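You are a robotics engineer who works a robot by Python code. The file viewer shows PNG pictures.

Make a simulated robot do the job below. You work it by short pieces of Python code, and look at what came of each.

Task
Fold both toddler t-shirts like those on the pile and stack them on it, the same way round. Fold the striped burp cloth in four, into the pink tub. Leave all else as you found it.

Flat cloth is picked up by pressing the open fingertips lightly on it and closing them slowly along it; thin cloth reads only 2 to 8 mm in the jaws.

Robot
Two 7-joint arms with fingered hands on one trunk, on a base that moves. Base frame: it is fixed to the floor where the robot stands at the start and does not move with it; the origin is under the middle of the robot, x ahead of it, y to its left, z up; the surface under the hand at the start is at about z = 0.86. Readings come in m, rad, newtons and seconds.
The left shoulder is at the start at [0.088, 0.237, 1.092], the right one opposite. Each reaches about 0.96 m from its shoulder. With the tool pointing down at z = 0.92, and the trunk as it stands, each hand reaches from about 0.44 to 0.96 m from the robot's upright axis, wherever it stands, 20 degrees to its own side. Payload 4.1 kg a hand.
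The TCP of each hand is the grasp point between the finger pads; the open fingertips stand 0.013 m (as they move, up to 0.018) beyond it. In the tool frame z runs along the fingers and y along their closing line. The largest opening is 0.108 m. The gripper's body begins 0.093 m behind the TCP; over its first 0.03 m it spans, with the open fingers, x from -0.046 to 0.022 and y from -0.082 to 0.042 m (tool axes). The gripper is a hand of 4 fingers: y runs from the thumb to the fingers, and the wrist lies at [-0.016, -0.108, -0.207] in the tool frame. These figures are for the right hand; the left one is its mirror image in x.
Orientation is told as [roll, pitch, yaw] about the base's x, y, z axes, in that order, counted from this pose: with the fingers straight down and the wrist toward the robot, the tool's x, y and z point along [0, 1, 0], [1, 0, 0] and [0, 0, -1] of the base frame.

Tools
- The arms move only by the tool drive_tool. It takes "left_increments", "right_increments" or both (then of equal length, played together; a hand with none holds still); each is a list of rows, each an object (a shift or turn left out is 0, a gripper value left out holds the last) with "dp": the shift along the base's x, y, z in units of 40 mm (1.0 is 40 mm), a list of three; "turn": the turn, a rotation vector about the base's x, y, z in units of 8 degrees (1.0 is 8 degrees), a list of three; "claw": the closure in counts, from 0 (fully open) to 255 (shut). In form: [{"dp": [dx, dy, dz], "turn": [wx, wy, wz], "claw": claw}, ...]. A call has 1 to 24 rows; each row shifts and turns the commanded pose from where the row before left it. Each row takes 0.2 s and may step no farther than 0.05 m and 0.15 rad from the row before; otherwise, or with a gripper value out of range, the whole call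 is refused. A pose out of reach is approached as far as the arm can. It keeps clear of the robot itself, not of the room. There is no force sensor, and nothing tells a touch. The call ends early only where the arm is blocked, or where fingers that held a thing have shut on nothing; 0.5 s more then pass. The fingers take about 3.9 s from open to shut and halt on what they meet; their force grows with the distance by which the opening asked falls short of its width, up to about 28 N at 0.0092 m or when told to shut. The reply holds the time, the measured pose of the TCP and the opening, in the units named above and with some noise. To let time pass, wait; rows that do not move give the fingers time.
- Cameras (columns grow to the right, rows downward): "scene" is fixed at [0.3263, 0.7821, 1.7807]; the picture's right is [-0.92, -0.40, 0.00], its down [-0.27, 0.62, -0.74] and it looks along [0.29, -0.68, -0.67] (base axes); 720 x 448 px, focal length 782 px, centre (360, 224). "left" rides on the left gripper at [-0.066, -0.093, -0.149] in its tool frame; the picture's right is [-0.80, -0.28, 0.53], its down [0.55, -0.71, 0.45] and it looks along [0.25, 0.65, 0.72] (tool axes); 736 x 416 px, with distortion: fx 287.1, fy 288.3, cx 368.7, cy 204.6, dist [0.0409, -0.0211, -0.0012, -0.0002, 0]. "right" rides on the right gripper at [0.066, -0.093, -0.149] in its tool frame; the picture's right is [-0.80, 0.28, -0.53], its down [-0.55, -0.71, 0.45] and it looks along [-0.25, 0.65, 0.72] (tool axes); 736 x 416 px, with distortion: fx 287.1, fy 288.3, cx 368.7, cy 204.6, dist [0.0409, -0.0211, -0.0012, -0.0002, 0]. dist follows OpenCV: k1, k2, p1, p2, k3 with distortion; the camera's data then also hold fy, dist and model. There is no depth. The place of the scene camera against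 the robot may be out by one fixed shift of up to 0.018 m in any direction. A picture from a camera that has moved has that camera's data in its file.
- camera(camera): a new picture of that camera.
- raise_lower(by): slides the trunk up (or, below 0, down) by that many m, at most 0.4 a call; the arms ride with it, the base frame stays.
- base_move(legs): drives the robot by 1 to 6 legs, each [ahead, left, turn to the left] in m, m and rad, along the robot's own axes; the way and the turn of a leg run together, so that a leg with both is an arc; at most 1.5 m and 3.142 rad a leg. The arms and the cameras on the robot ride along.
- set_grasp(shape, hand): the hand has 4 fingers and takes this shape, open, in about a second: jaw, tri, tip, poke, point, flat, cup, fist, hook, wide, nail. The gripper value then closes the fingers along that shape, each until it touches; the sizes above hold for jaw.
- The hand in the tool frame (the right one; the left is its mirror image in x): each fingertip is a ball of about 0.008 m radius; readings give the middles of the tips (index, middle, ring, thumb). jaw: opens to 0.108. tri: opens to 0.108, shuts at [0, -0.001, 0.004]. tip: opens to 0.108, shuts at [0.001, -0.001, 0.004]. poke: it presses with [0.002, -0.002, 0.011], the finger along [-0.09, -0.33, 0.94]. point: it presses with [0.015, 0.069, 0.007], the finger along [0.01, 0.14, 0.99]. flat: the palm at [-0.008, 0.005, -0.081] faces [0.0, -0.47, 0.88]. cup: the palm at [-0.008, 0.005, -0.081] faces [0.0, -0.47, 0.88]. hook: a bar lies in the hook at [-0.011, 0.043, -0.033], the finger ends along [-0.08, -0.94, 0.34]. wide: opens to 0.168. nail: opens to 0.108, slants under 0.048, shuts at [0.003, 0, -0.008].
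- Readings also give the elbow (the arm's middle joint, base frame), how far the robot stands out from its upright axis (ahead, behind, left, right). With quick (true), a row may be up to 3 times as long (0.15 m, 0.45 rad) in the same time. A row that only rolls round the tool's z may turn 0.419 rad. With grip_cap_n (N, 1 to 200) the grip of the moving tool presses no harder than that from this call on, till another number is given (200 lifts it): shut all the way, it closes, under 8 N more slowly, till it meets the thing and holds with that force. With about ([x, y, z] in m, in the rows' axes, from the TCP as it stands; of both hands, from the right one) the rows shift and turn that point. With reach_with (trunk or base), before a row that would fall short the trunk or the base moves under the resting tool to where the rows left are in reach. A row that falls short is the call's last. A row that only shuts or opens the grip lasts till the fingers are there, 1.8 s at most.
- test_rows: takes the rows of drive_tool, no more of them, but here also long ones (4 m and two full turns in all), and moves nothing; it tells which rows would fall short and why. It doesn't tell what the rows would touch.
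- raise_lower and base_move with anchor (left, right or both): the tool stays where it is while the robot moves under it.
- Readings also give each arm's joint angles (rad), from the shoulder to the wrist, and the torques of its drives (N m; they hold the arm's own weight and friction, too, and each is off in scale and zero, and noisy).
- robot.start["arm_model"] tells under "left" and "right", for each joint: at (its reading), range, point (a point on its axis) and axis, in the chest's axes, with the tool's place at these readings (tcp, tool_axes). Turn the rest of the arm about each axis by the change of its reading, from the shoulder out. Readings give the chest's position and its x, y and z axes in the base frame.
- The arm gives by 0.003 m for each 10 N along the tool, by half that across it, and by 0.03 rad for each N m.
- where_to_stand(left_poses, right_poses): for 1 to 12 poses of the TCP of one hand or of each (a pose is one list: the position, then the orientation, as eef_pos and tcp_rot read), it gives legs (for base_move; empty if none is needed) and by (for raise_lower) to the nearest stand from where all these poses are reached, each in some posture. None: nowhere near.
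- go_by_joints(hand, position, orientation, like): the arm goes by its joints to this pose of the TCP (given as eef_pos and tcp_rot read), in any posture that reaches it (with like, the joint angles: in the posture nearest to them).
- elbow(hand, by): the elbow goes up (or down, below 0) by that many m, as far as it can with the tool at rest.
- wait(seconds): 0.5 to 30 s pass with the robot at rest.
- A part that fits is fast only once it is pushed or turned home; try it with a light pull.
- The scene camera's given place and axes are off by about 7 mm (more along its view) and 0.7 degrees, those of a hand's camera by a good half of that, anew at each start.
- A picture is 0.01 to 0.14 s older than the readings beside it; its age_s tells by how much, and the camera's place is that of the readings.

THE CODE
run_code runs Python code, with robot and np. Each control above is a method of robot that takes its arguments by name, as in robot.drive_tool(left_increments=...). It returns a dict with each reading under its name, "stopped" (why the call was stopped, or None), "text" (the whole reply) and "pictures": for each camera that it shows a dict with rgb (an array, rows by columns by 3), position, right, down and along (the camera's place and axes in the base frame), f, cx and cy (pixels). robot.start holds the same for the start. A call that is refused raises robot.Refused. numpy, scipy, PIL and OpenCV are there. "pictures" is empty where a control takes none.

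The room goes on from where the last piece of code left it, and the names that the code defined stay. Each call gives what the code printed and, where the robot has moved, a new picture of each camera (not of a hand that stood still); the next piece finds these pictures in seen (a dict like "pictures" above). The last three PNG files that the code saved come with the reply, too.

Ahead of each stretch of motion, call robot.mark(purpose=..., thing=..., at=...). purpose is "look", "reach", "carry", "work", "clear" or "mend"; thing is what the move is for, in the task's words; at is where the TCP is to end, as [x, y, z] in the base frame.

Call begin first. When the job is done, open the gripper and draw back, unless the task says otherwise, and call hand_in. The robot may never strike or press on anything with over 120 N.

Request:
begin()

```text
The code runs in /workdir/runs/start0.
time: 0.0
left_eef_pos: [0.5909, 0.3254, 1.051]
left_tcp_rot: [-0.002, 0.002, 0.002]
left_finger_gap: 0.1076
left_shape: jaw
left_fingertips: [[-0.0092, 0.0617, 0.0036], [0.0104, 0.0619, 0.0042], [0.0283, 0.0607, -0.0002], [0.0077, -0.0614, 0.002]]
left_joint angles: [0.946, 1.265, -0.386, 2.213, 1.234, -1.698, 0.99]
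left_joint torques: [16.25, 11.75, 8.76, -1.09, -1.27, 0.49, 0.19]
left_elbow: [0.289, 0.563, 1.078]
right_eef_pos: [0.589, -0.1686, 1.0996]
right_tcp_rot: [0.0, 0.002, 0.0]
right_finger_gap: 0.1079
right_shape: jaw
right_fingertips: [[0.0088, 0.061, 0.0041], [-0.0103, 0.0618, 0.0034], [-0.0269, 0.0624, -0.0001], [-0.0068, -0.0611, 0.0025]]
right_joint angles: [1.473, 1.061, -0.709, 1.819, -1.869, 1.765, -2.176]
right_joint torques: [20.0, 4.91, 11.54, 0.11, 0.2, -0.74, 0.13]
right_elbow: [0.384, -0.473, 1.171]
trunk travel left (down, up): [-0.59, 0.35]
robot x, y, heading: [0.0027, 0.0026, -0.003]
stands out: [0.67, 0.29, 0.64, 0.55]
chest position: [0.0044, 0.0006, 1.0829]
chest axes: [[1.0, 0.0, -0.004], [0.0, 1.0, -0.0005], [0.004, 0.0005, 1.0]]
at 0 s; pictures: scene, right, left
```

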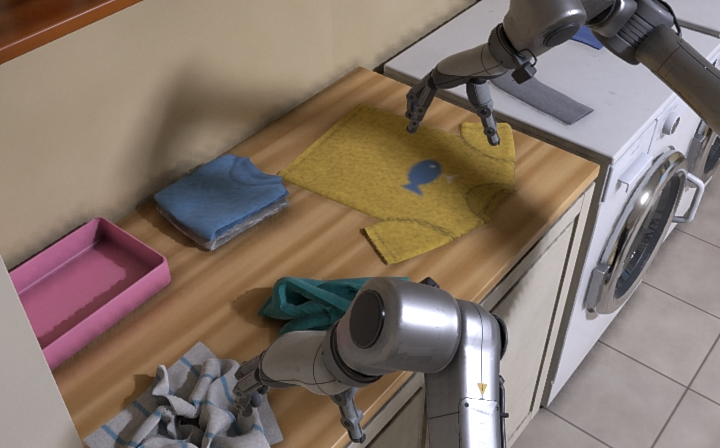

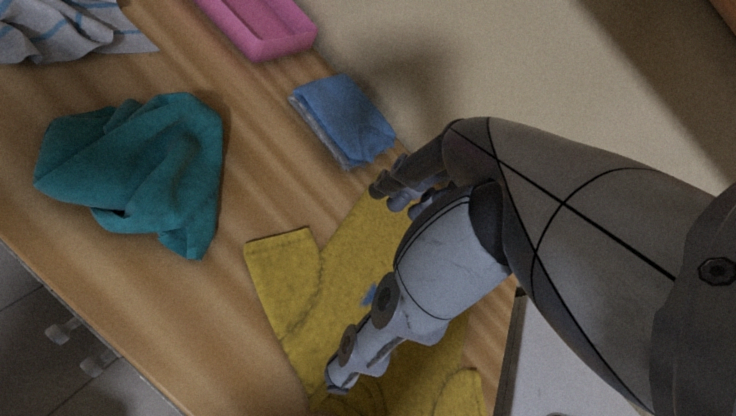

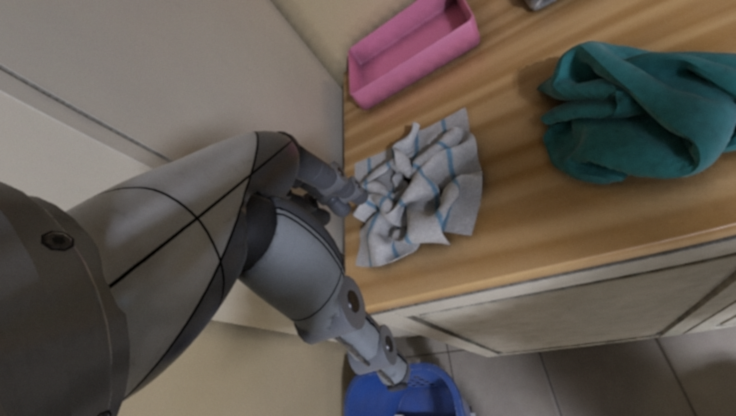

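```python
import numpy as np, cv2, json
from PIL import Image
print(robot.start.keys())
P=robot.start['pictures']
for k,v in P.items():
    print(k,{a:(b if a!='rgb' else b.shape) for a,b in v.items()})
print(robot.start['arm_model'])
im=Image.fromarray(P['scene']['rgb']).resize((2160,1344),Image.LANCZOS); im.save('s.png')
```

```text
dict_keys(['stopped', 'text', 'time', 'left_eef_pos', 'left_tcp_rot', 'left_finger_gap', 'left_shape', 'left_fingertips', 'left_joint angles', 'left_joint torques', 'left_elbow', 'right_eef_pos', 'right_tcp_rot', 'right_finger_gap', 'right_shape', 'right_fingertips', 'right_joint angles', 'right_joint torques', 'right_elbow', 'trunk travel left (down, up)', 'robot x, y, heading', 'stands out', 'chest position', 'chest axes', 'pictures', 'arm_model'])
scene {'position': array([0.3263, 0.7821, 1.7807]), 'right': array([-0.9177, -0.3972,  0.    ]), 'down': array([-0.2678,  0.6188, -0.7385]), 'along': array([ 0.2933, -0.6777, -0.6743]), 'f': 782.1, 'cx': 360.0, 'cy': 224.0, 'age_s': 0.041, 'rgb': (448, 720, 3)}
right {'position': array([ 0.4975, -0.1033,  1.2503]), 'right': array([ 0.2832, -0.7976,  0.5325]), 'down': array([-0.7063, -0.5491, -0.4469]), 'along': array([ 0.6489, -0.2494, -0.7189]), 'f': 287.1, 'cx': 368.7, 'cy': 204.6, 'fy': 288.3, 'dist': array([ 0.0409, -0.0211, -0.0012, -0.0002,  0.    ]), 'model': 'radial', 'age_s': 0.023, 'rgb': (416, 736, 3)}
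left {'position': array([0.4979, 0.2598, 1.2014]), 'right': array([-0.2829, -0.7985, -0.5313]), 'down': array([-0.7064,  0.5482, -0.4477]), 'along': array([ 0.6488,  0.2487, -0.7192]), 'f': 287.1, 'cx': 368.7, 'cy': 204.6, 'fy': 288.3, 'dist': array([ 0.0409, -0.0211, -0.0012, -0.0002,  0.    ]), 'model': 'radial', 'age_s': 0.046, 'rgb': (416, 736, 3)}
{'left': {'at': [0.94614, 1.26554, -0.38607, 2.21255, 1.2336, -1.69768, 0.98873], 'range': [[-1.15192, 2.96706], [-0.40143, 2.56563], [-2.56563, 2.56563], [0.03491, 2.51327], [-2.86234, 2.86234], [-2.00713, 2.00713], [-3.00197, 3.00197]], 'point': [[0.0656, 0.1651, 0.0007], [0.0832, 0.236, 0.0094], [0.1363, 0.3376, 0.0011], [0.285, 0.5627, -0.0031], [0.3494, 0.4905, 0.0498], [0.4728, 0.3404, 0.1797], [0.5062, 0.3404, 0.136]], 'axis': [[0.0012, -0.9552, -0.296], [0.5817, -0.2401, 0.7771], [-0.4618, -0.884, 0.0726], [0.4012, -0.2812, -0.8718], [-0.3573, 0.8283, -0.4315], [-0.6632, -0.5503, -0.5072], [-0.6071, -0.0006, 0.7946]], 'slides': [False, False, False, False, False, False, False], 'tcp': [0.5824, 0.3243, -0.0265], 'tool_axes': [[-0.001, 1.0, 0.0001], [1.0, 0.001, 0.0067], [0.0067, 0.0001, -1.0]]}, 'right': {'at': [1.47236, 1.06186, -0.70913, 1.81881, -1.86872, 1.764, -2.1759], 'range': [[-1.15192, 2.96706], [-0.40143, 2.56563], [-2.56563, 2.56563], [0.03491, 2.51327], [-2.86234, 2.86234], [-2.00713, 2.00713], [-3.00197, 3.00197]], 'point': [[0.0656, -0.1662, 0.0005], [0.0872, -0.234, 0.0193], [0.1699, -0.3122, 0.0352], [0.3791, -0.4738, 0.0895], [0.4397, -0.4042, 0.1499], [0.4705, -0.186, 0.2278], [0.5039, -0.186, 0.1841]], 'axis': [[-0.0012, -0.9555, 0.295], [-0.0944, -0.2936, -0.9513], [0.7195, -0.6805, 0.1386], [-0.4607, -0.3183, 0.8285], [0.3271, 0.8069, 0.4919], [-0.6535, 0.5691, -0.4991], [0.6071, 0.0003, -0.7946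]], 'slides': [False, False, False, False, False, False, False], 'tcp': [0.5801, -0.1697, 0.0215], 'tool_axes': [[0.0001, 1.0, 0.0005], [1.0, -0.0001, 0.0067], [0.0067, 0.0005, -1.0]]}}
at 0 s; pictures: none, as the robot has not moved
```

View /workdir/runs/start0/s.png

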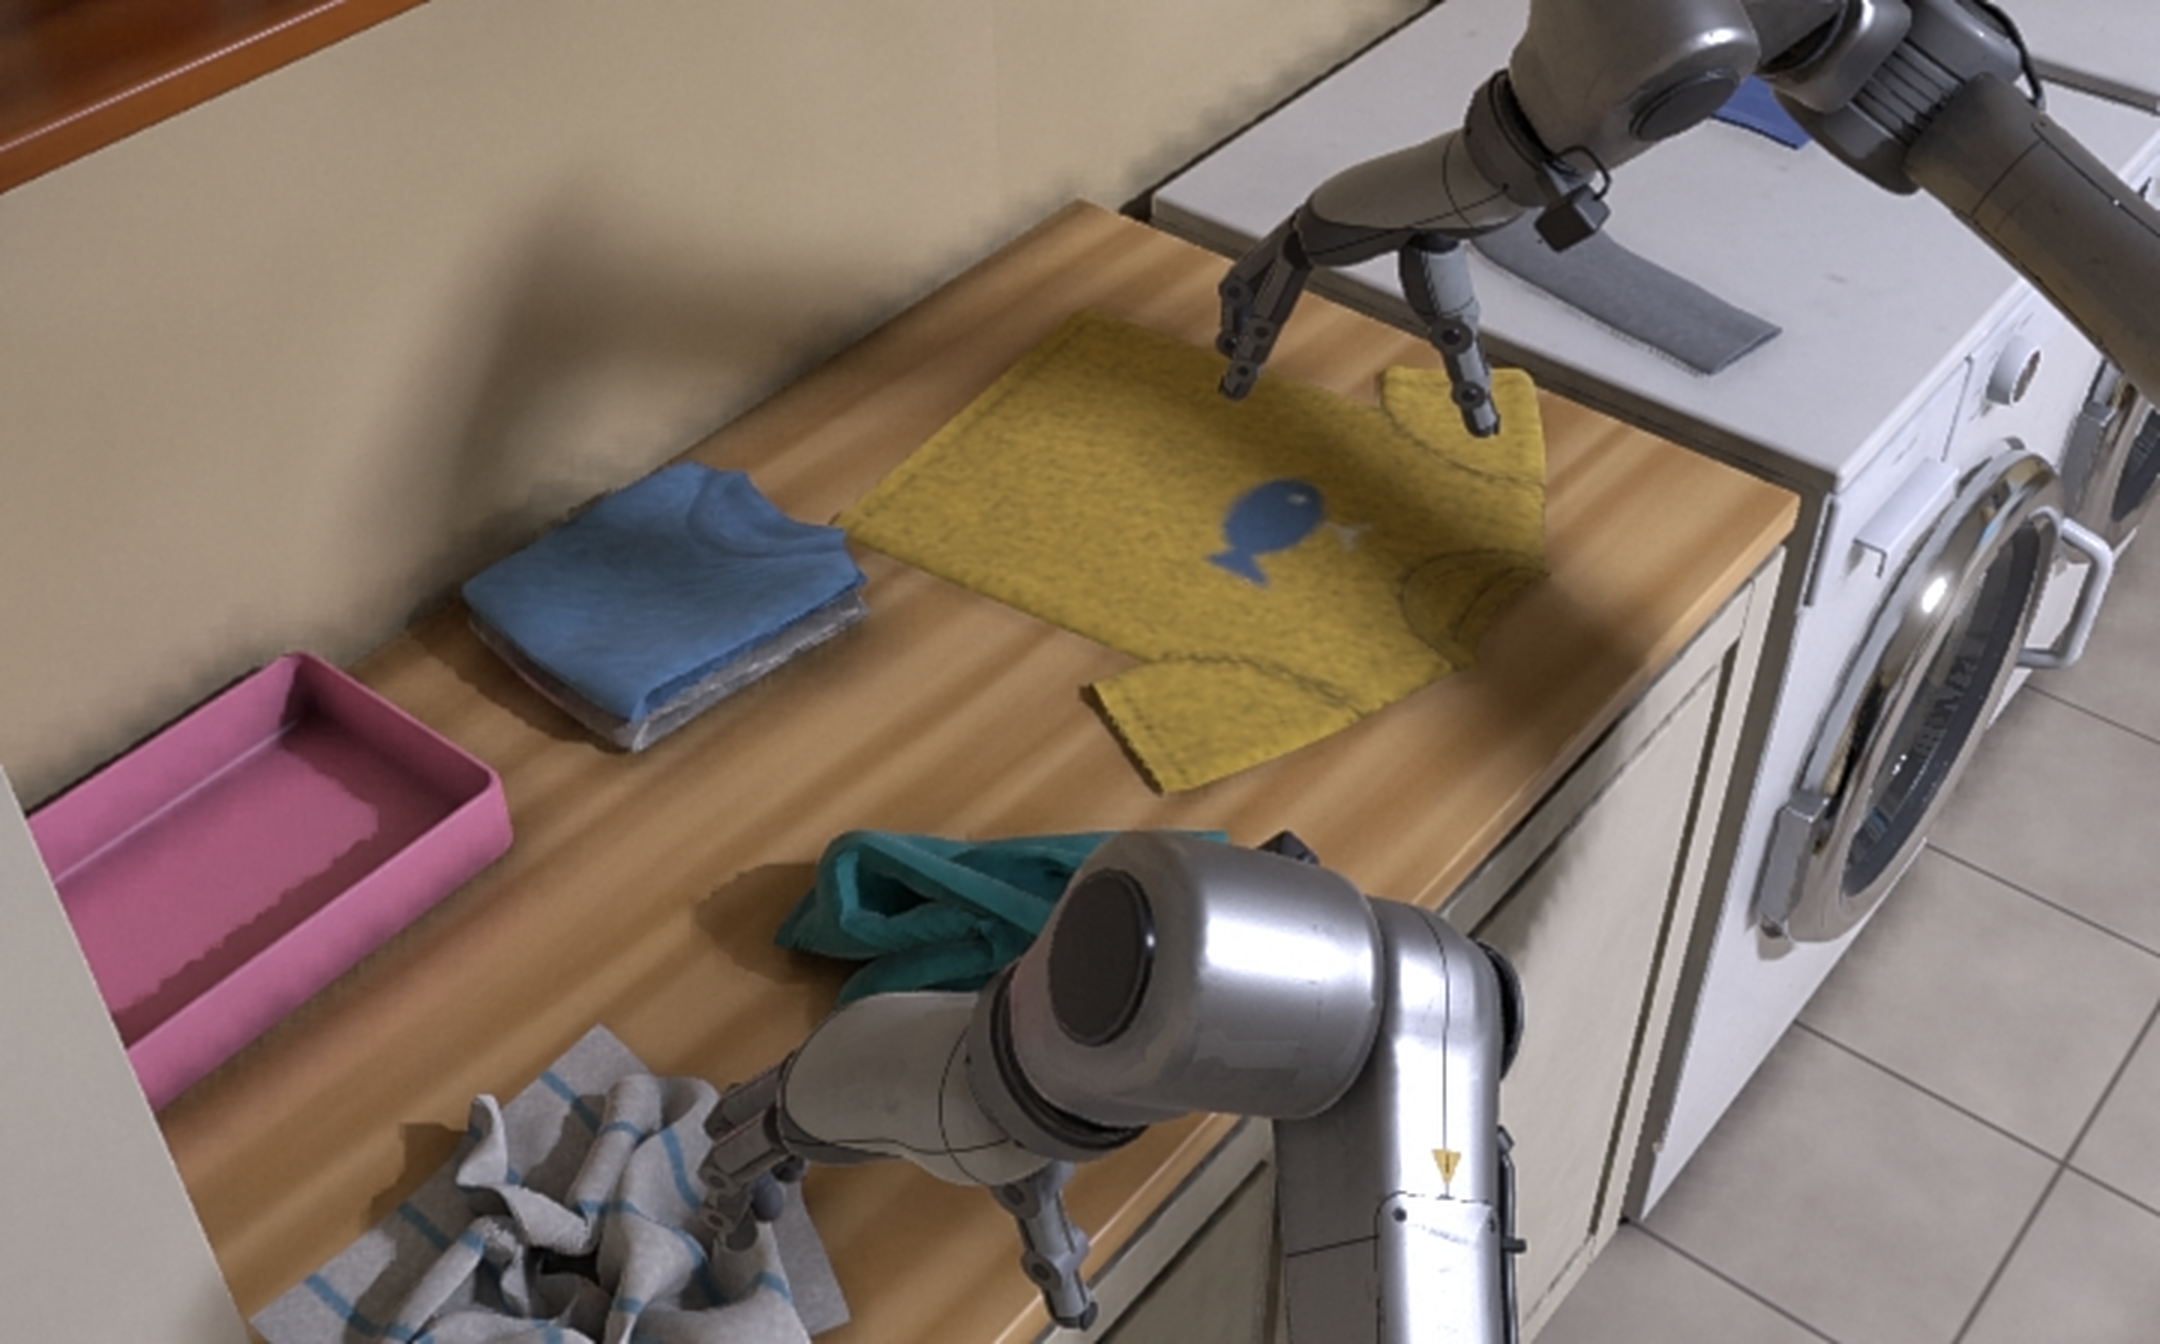

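```python
def cam_R(c): return np.array([c['right'],c['down'],c['along']],float)
def cam_K(c): return np.array([[c['f'],0,c['cx']],[0,c.get('fy',c['f']),c['cy']],[0,0,1.]])
def proj(c,X):
    X=np.asarray(X,float); sh=X.shape[:-1]
    Xc=(X.reshape(-1,3)-c['position'])@cam_R(c).T
    z=np.maximum(Xc[:,2],1e-3)
    x=Xc[:,0]/z;y=Xc[:,1]/z
    d=c.get('dist',None)
    bad=(Xc[:,2]<0.01)
    if d is not None:
        r2=x*x+y*y; bad|=r2>3.2
        k=1+d[0]*r2+d[1]*r2*r2+d[4]*r2**3
        x,y=x*k+2*d[2]*x*y+d[3]*(r2+2*x*x), y*k+d[2]*(r2+2*y*y)+2*d[3]*x*y
    uv=np.stack([c['f']*x+c['cx'],c.get('fy',c['f'])*y+c['cy']],-1)
    uv[bad]=-1000
    return uv.reshape(*sh,2)
def ray(c,u,v):
    d=c.get('dist',None)
    if d is None: x,y=(u-c['cx'])/c['f'],(v-c['cy'])/c['f']
    else:
        x,y=cv2.undistortPointsIter(np.array([[[u,v]]],float),cam_K(c),np.array(d),None,None,(3,50,1e-9))[0,0]
    r=cam_R(c).T@np.array([x,y,1.]); return r/np.linalg.norm(r)
def bp(c,u,v,z=0.86):
    r=ray(c,u,v); return c['position']+r*(z-c['position'][2])/r[2]
def tri(obs):
    A=np.zeros((3,3));b=np.zeros(3)
    for c,u,v in obs:
        r=ray(c,u,v);M=np.eye(3)-np.outer(r,r);A+=M;b+=M@c['position']
    X=np.linalg.solve(A,b)
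    return X,[np.round(proj(c,X)-[u,v],1) for c,u,v in obs]
def ortho(c,z=0.86,xr=(0.4,1.2),yr=(-0.8,0.7),res=0.001,grid=0.05,gain=1.0):
    # up = +x, left = +y
    xs=np.arange(xr[1],xr[0],-res); ys=np.arange(yr[1],yr[0],-res)
    Y,X=np.meshgrid(ys,xs)
    uv=proj(c,np.stack([X,Y,np.full_like(X,z)],-1)).astype(np.float32)
    im=cv2.remap(np.ascontiguousarray(c['rgb']),uv[...,0],uv[...,1],cv2.INTER_CUBIC)
    im=np.clip(im.astype(float)*gain,0,255).astype(np.uint8)
    if grid:
        ov=im.copy()
        for x in np.arange(np.ceil(xr[0]/grid)*grid,xr[1],grid):
            r=int(round((xr[1]-x)/res)); cv2.line(ov,(0,r),(im.shape[1],r),(255,255,255),1)
        for y in np.arange(np.ceil(yr[0]/grid)*grid,yr[1],grid):
            q=int(round((yr[1]-y)/res)); cv2.line(ov,(q,0),(q,im.shape[0]),(255,255,255),1)
        im=cv2.addWeighted(ov,0.25,im,0.75,0)
        for x in np.arange(np.ceil(xr[0]/grid)*grid,xr[1],grid):
            r=int(round((xr[1]-x)/res)); cv2.putText(im,'%.2f'%x,(0,r-2),0,0.45,(255,255,0),1,cv2.LINE_AA)
        for y in np.arange(np.ceil(yr[0]/grid)*grid,yr[1],grid):
            q=int(round((yr[1]-y)/res)); cv2.putText(im,'%.2f'%y,(q-18,12),0,0.4,(0,255,255),1,cv2.LINE_AA)
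    return im
def save(im,n): Image.fromarray(im).save(n)
def crop(c,box,s=4,gain=1.0):
    a=c['rgb'][box[1]:box[3],box[0]:box[2]]
    a=cv2.resize(a,None,fx=s,fy=s,interpolation=cv2.INTER_CUBIC)
    return np.clip(a*float(gain),0,255).astype(np.uint8)
P0=robot.start['pictures']
save(ortho(P0['scene']),'o_s.png'); save(ortho(P0['right'],gain=1.4),'o_r.png'); save(ortho(P0['left'],gain=1.3),'o_l.png')
```

```text
at 0 s; pictures: o_s.png, o_r.png, o_l.png
```

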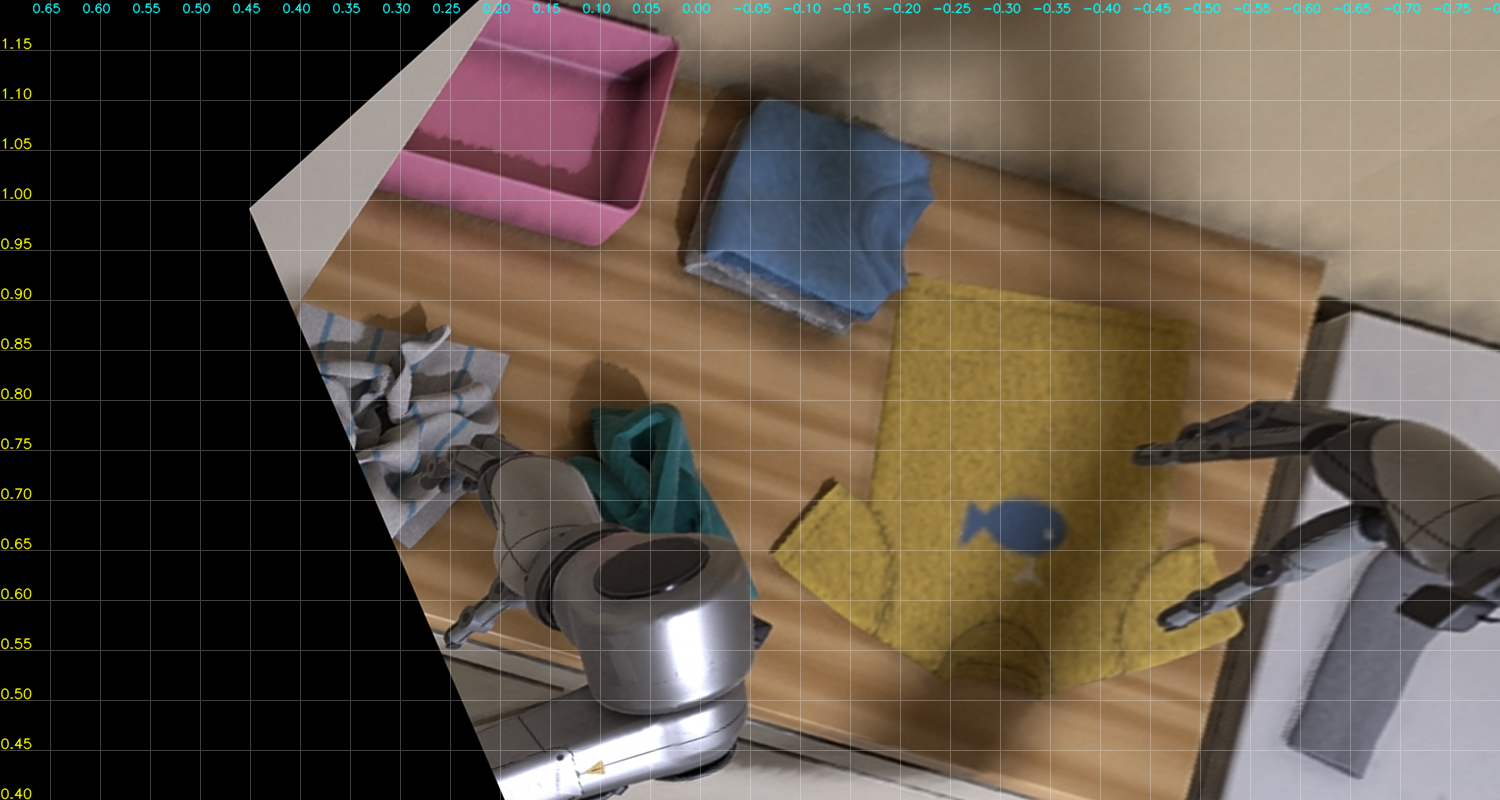

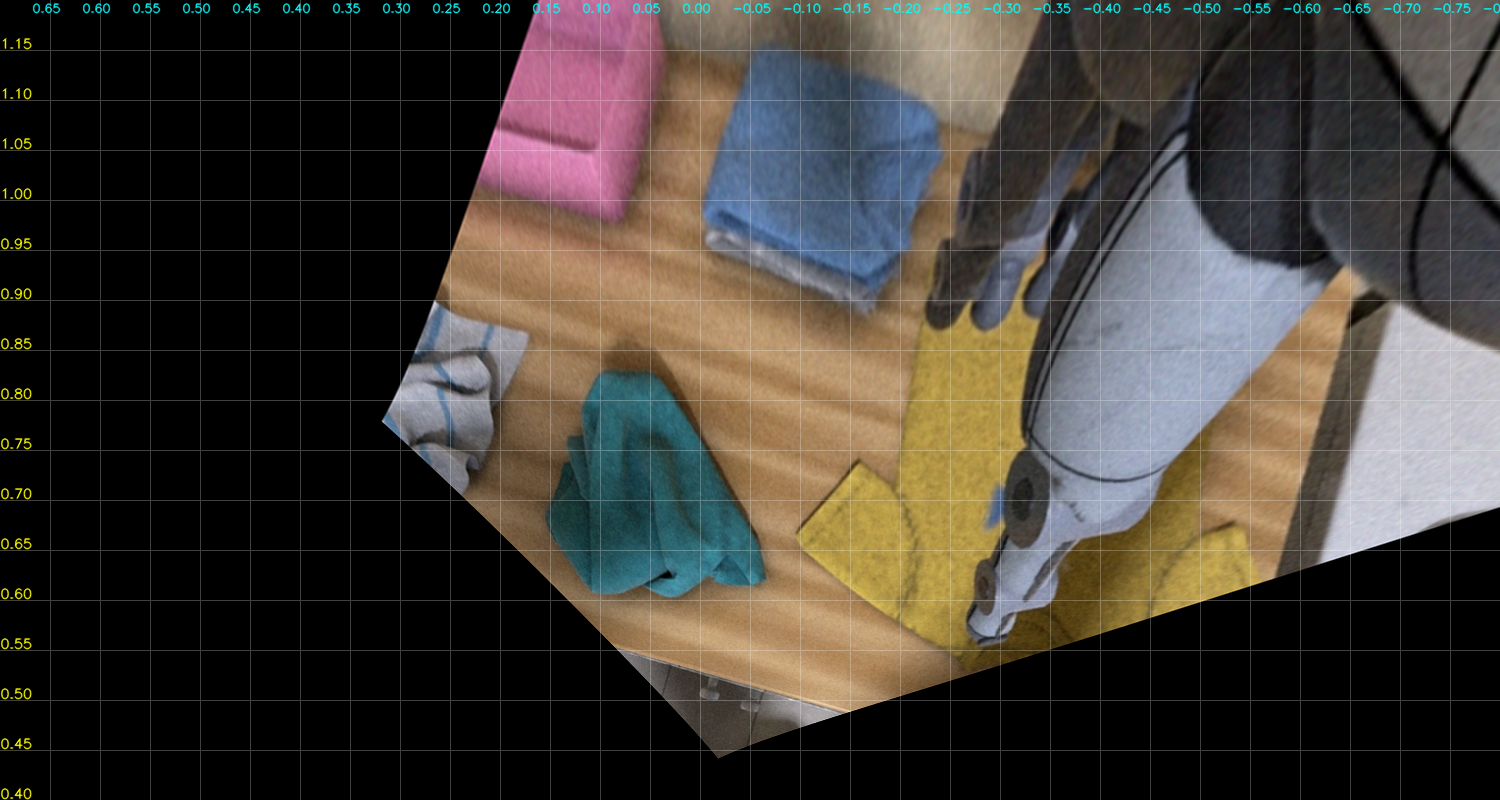

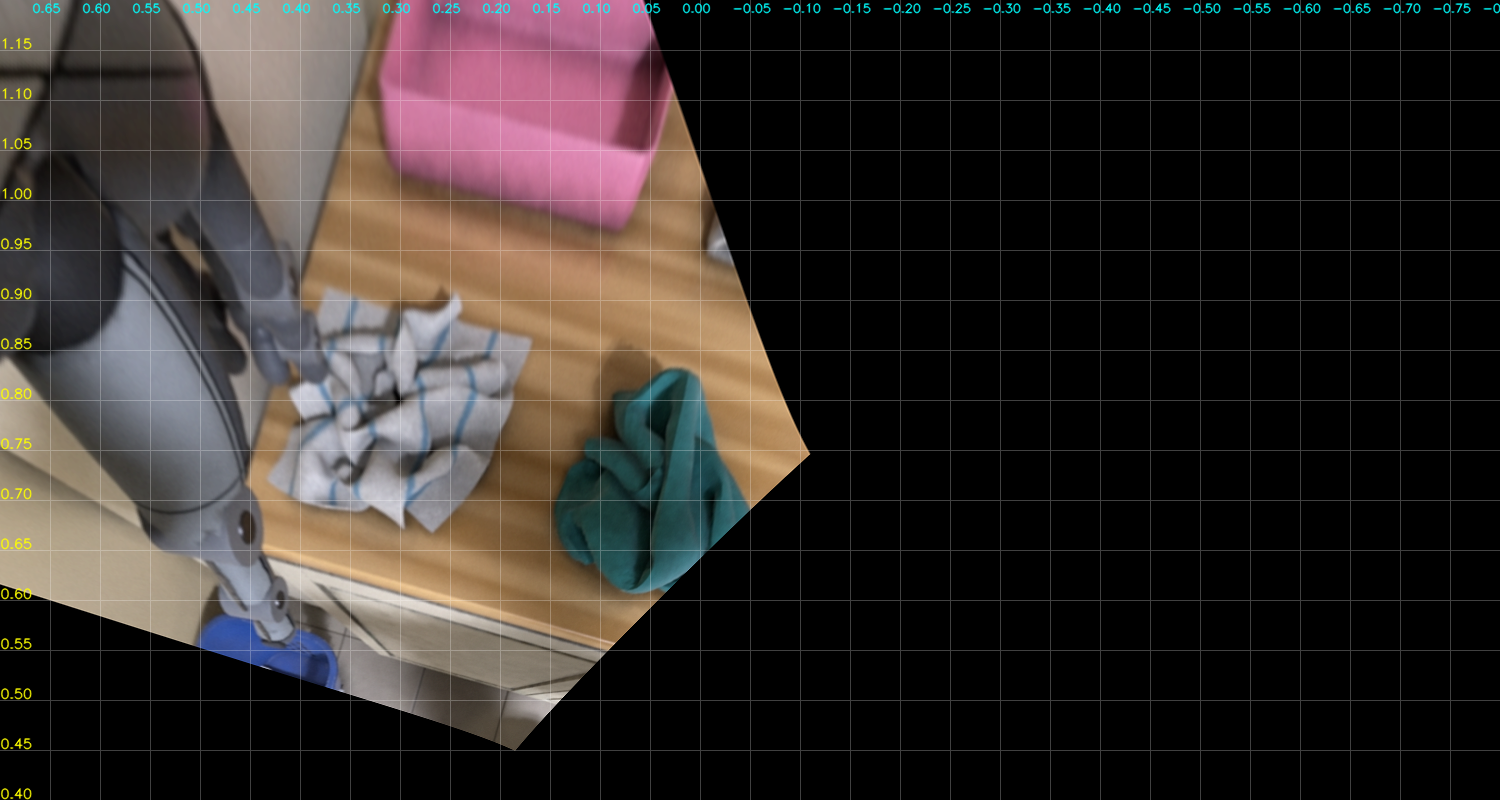

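```python
def snap(name,n=6):
    acc=[];c=None
    for i in range(n):
        r=robot.camera(camera=name); c=r['pictures'][name]; acc.append(c['rgb'].astype(float))
    c=dict(c); c['rgb']=np.clip(np.mean(acc,0)+.5,0,255).astype(np.uint8); return c
S0=snap('scene'); R0=snap('right'); L0=snap('left')
save(crop(S0,(135,135,305,265),8,1.3),'a.png')
save(crop(R0,(270,55,410,185),8,1.7),'b.png')
save(crop(S0,(340,100,540,280),6,1.3),'c.png')
print(robot.camera(camera='scene')['text'])
```

```text
taken
at 0 s; pictures: a.png, b.png, c.png
```

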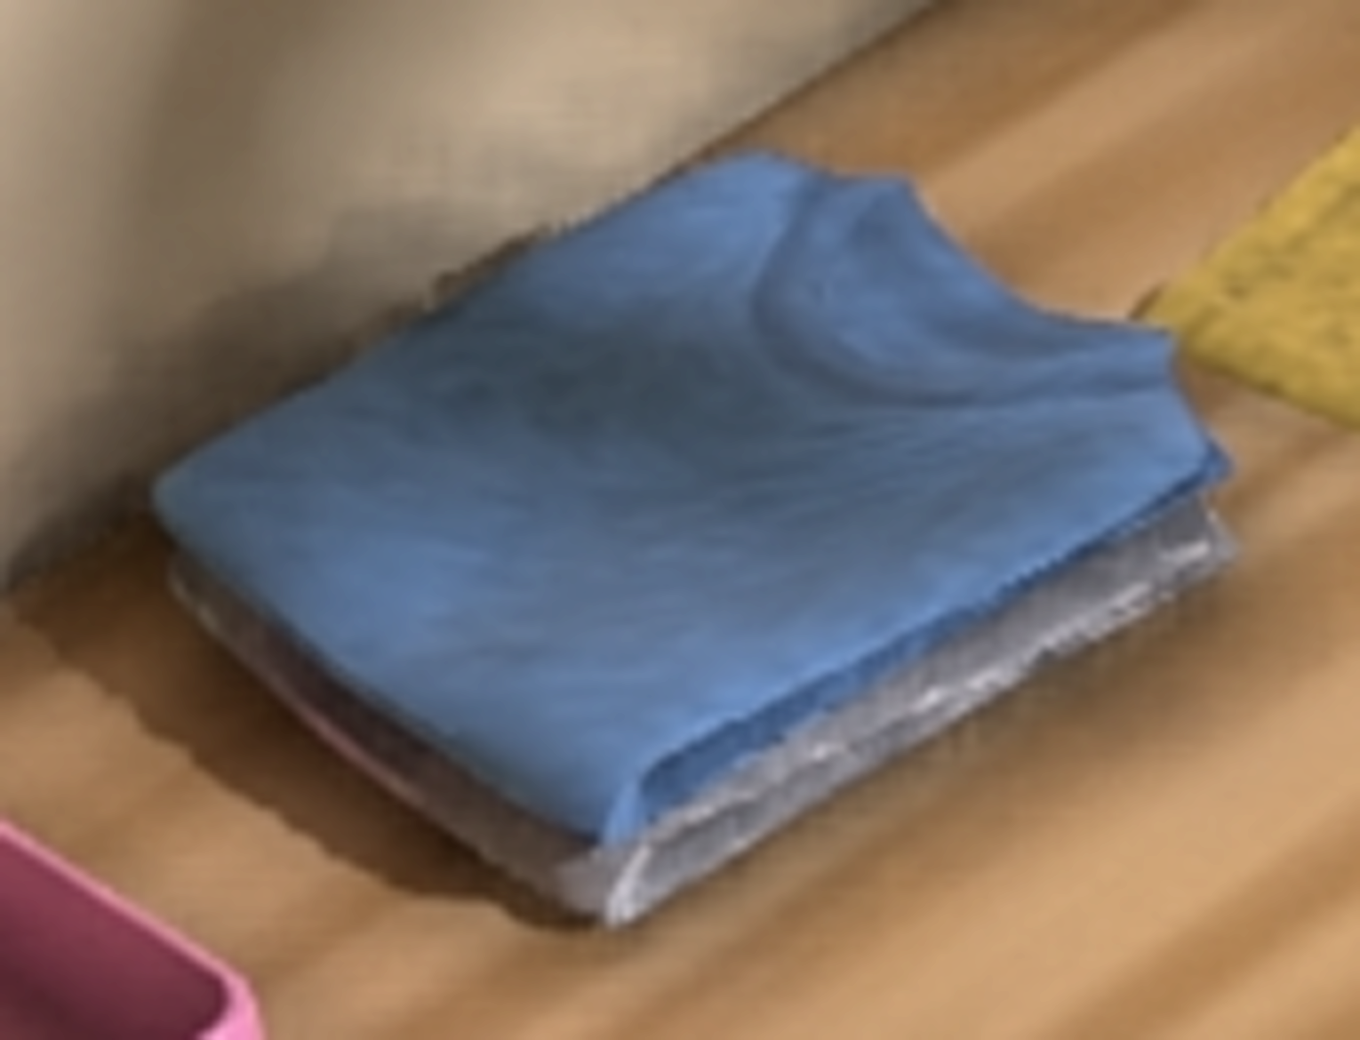

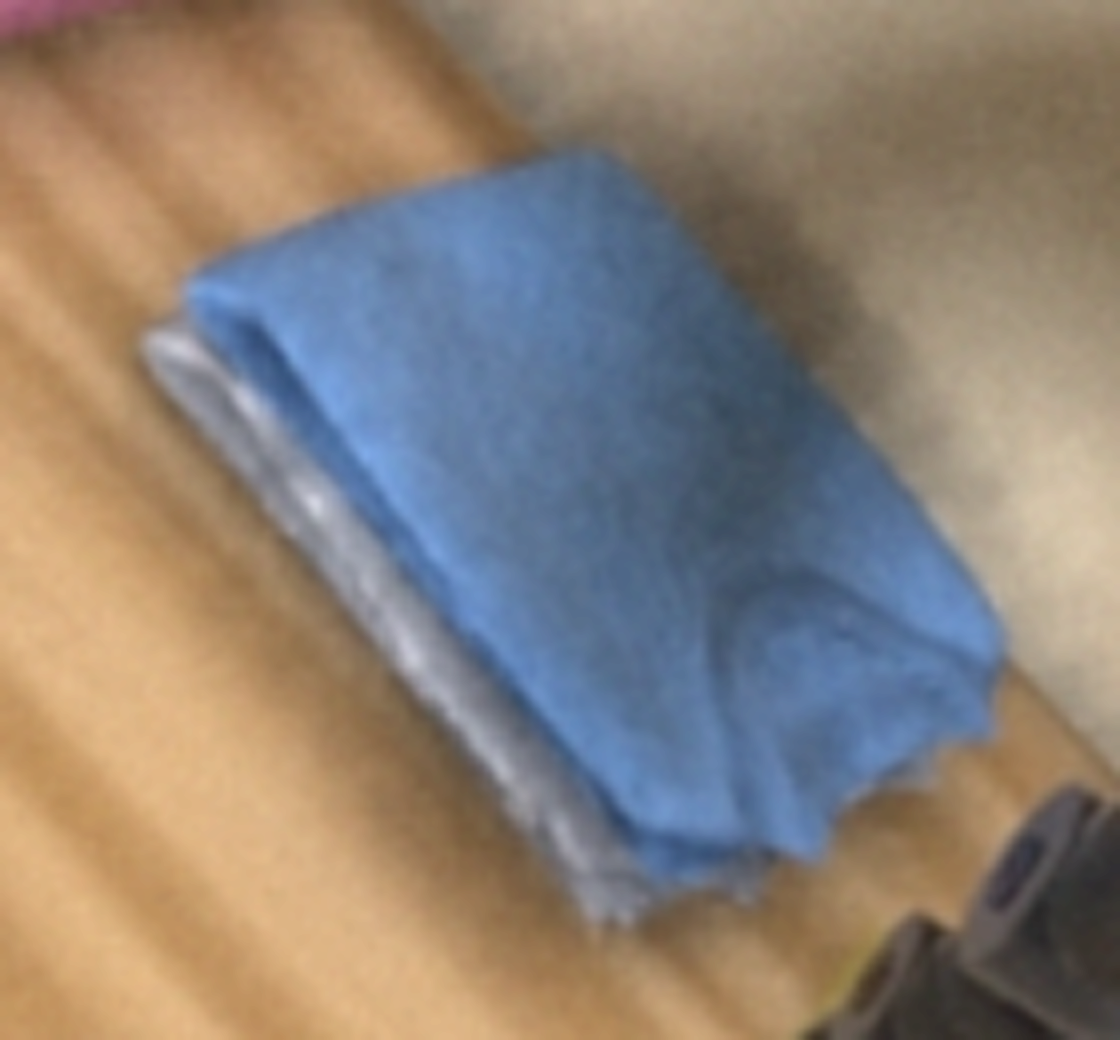

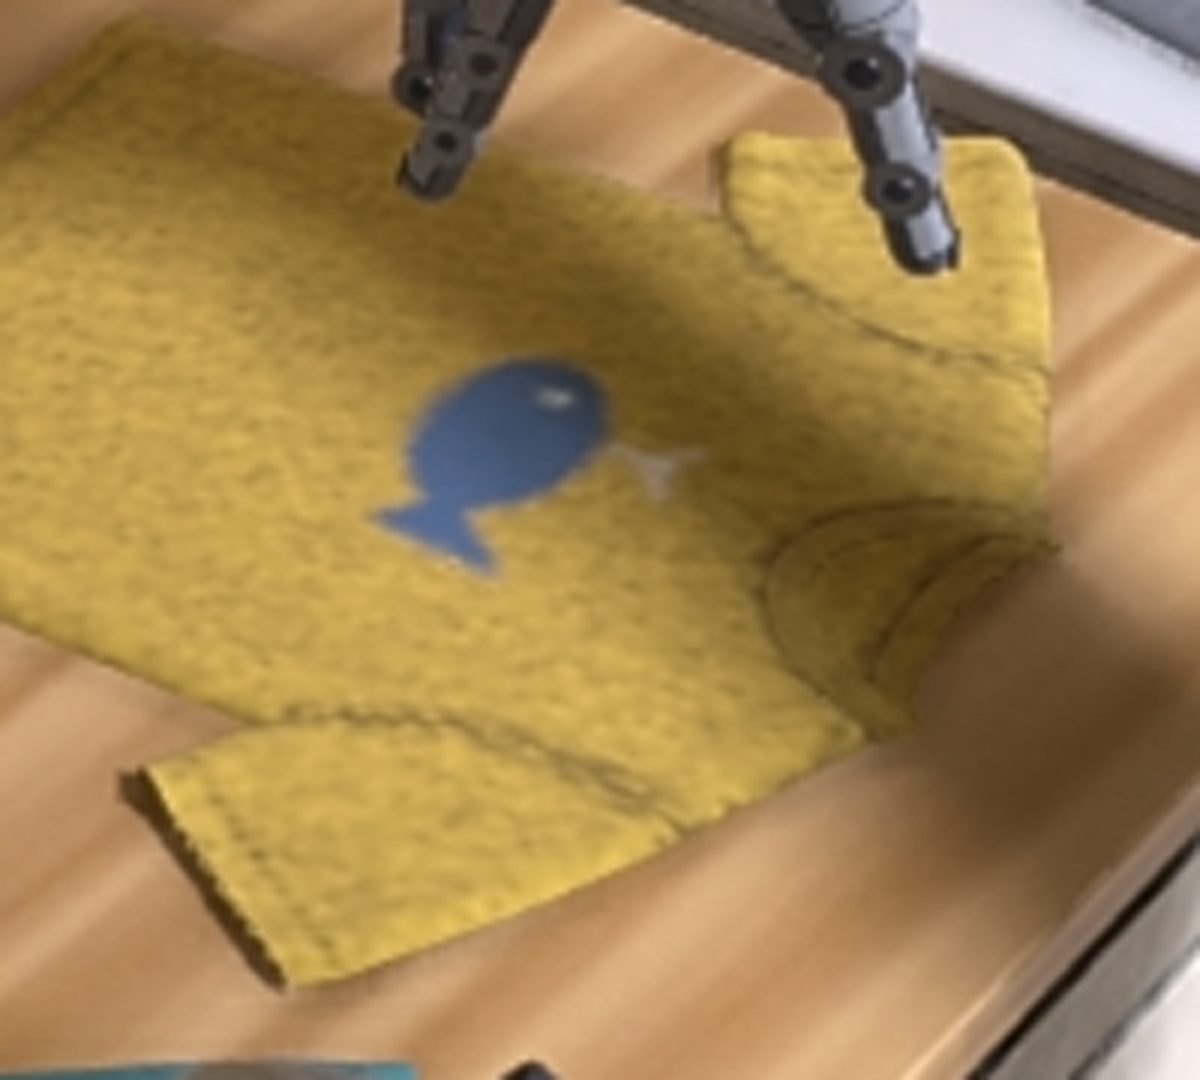

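```python
save(crop(R0,(20,80,240,270),6,2.2),'a.png')
save(crop(L0,(520,30,736,195),6,2.2),'b.png')
save(crop(L0,(335,95,500,280),6,1.6),'c.png')
```

```text
at 0 s; pictures: a.png, b.png, c.png
```

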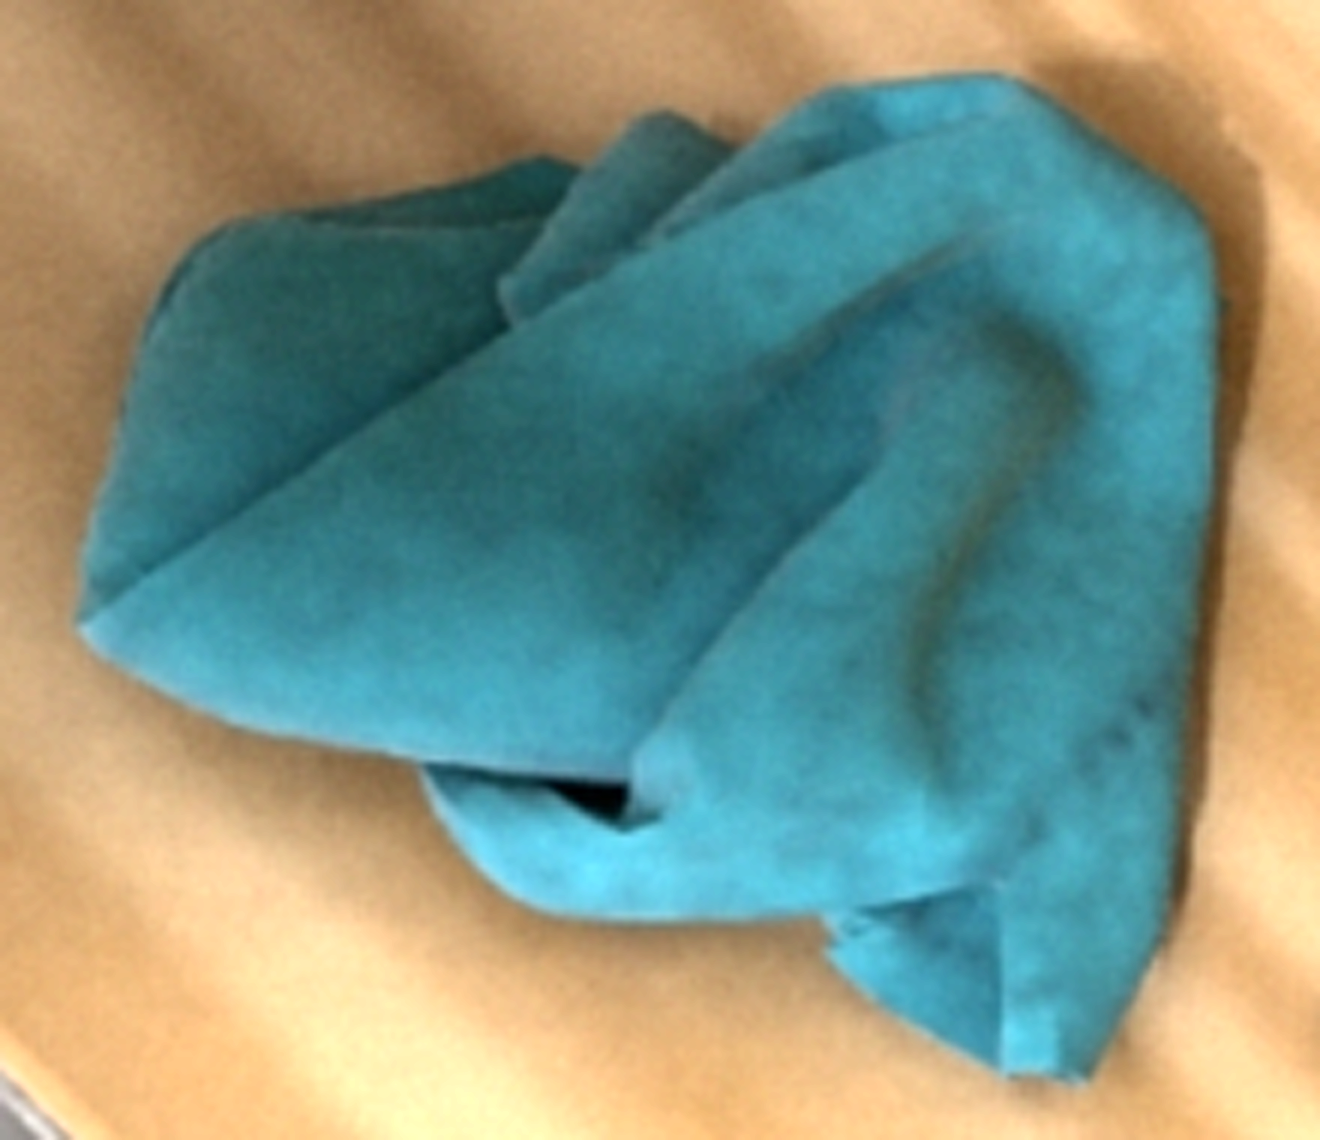

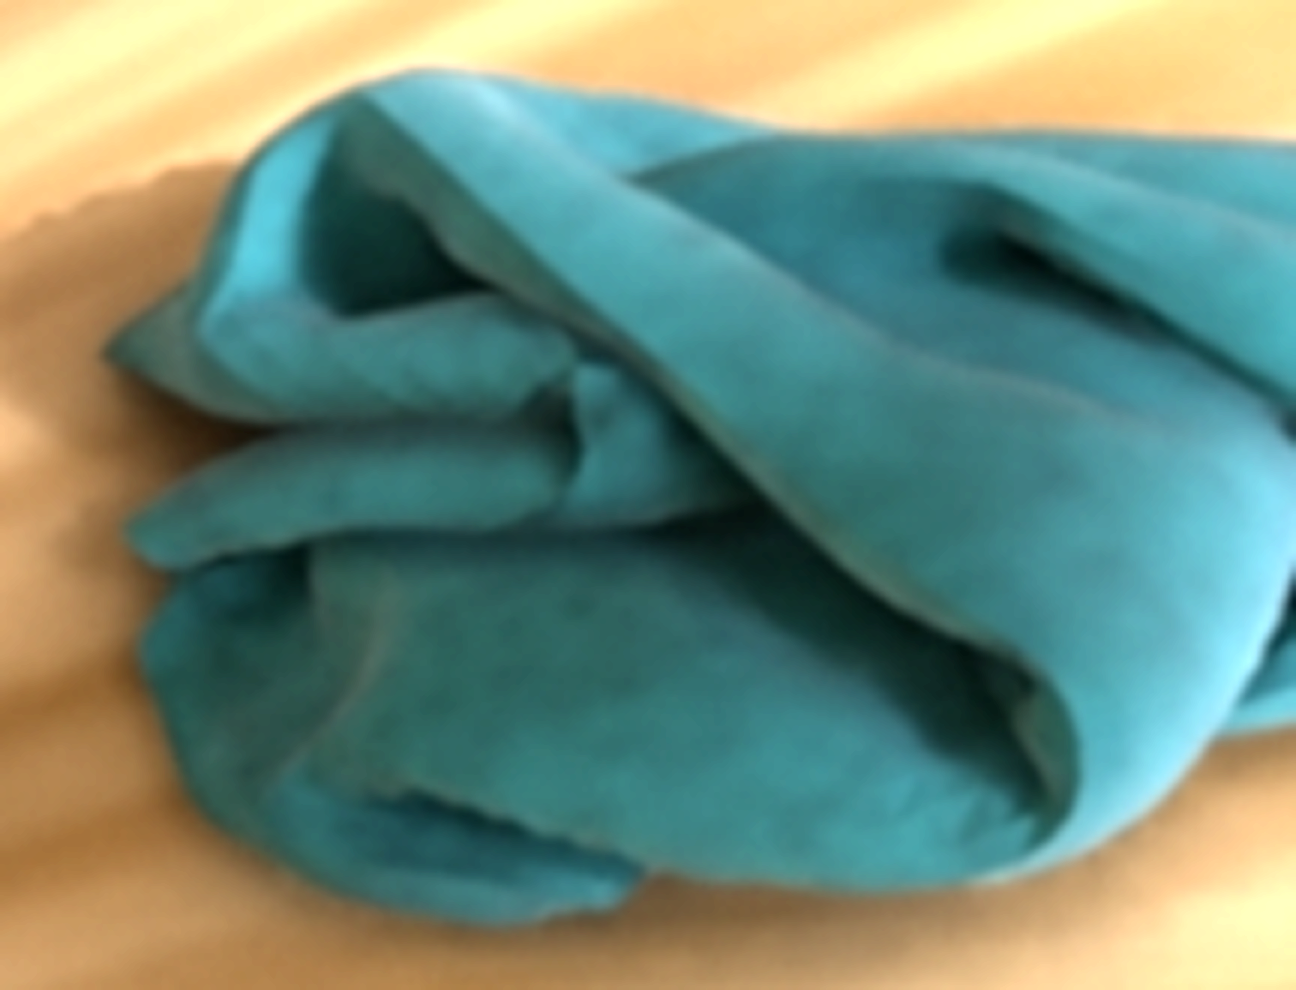

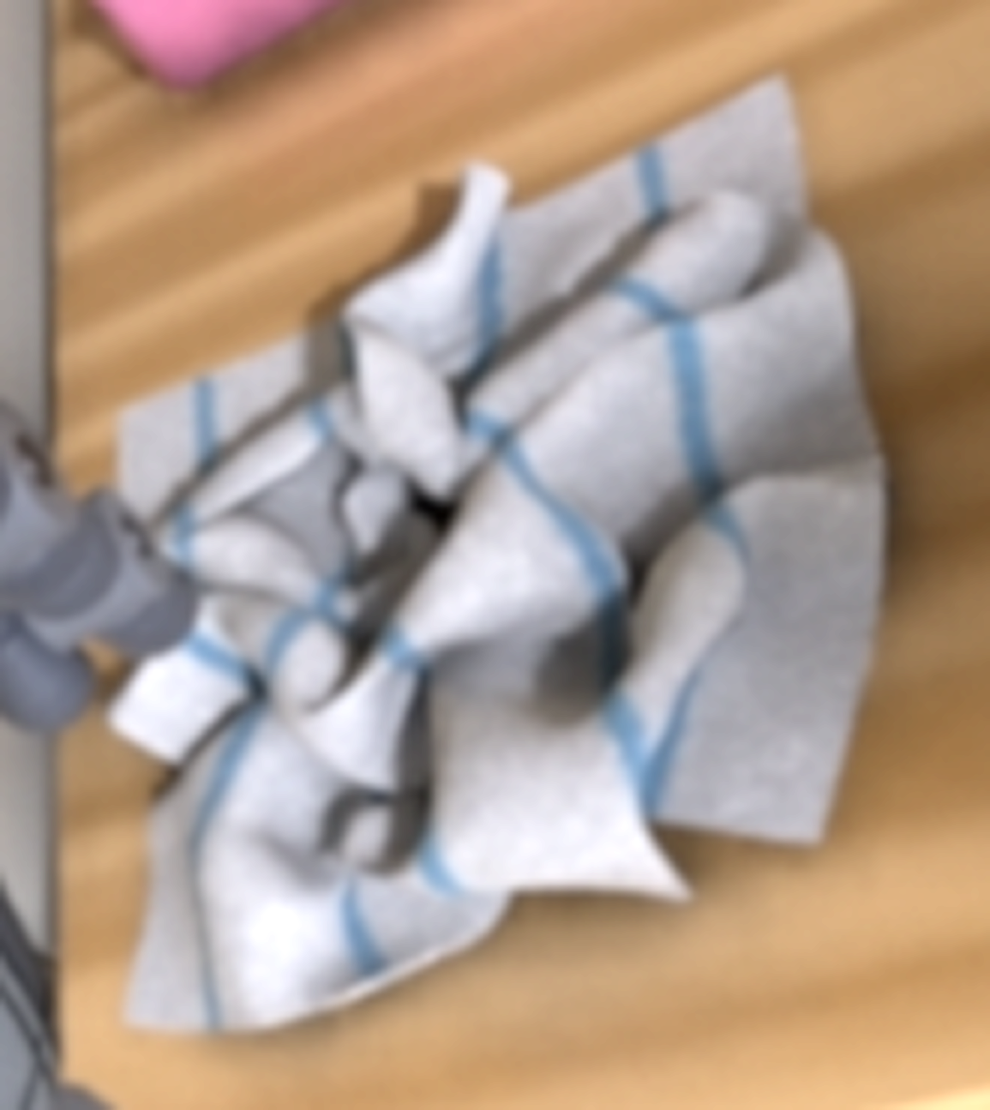

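```python
from scipy.spatial.transform import Rotation as Rot
from scipy.optimize import least_squares
RT0=np.array([[0,1,0],[1,0,0],[0,0,-1.]]).T
def rpy2R(r): return Rot.from_euler('xyz',r).as_matrix()@RT0
def R2rpy(R): return Rot.from_matrix(R@RT0.T).as_euler('xyz')
def tips(st,h): return np.array(st[h+'_eef_pos'])+np.array(st[h+'_fingertips'])@rpy2R(st[h+'_tcp_rot']).T
st=robot.start
def mark_pts(c,pts,box,s,gain=1.3):
    im=crop(c,box,s,gain)
    for p in pts:
        u,v=proj(c,p); cv2.circle(im,(int((u-box[0])*s),int((v-box[1])*s)),4,(255,0,0),-1)
    return im
save(np.hstack([mark_pts(S0,tips(st,'right'),(395,70,515,160),8),mark_pts(S0,tips(st,'left'),(220,358,380,448),8)]),'a.png')
save(crop(R0,(0,0,400,416),3,1.6),'b.png')
save(crop(L0,(300,0,736,416),3,1.4),'c.png')
```

```text
at 0 s; pictures: b.png, c.png
```

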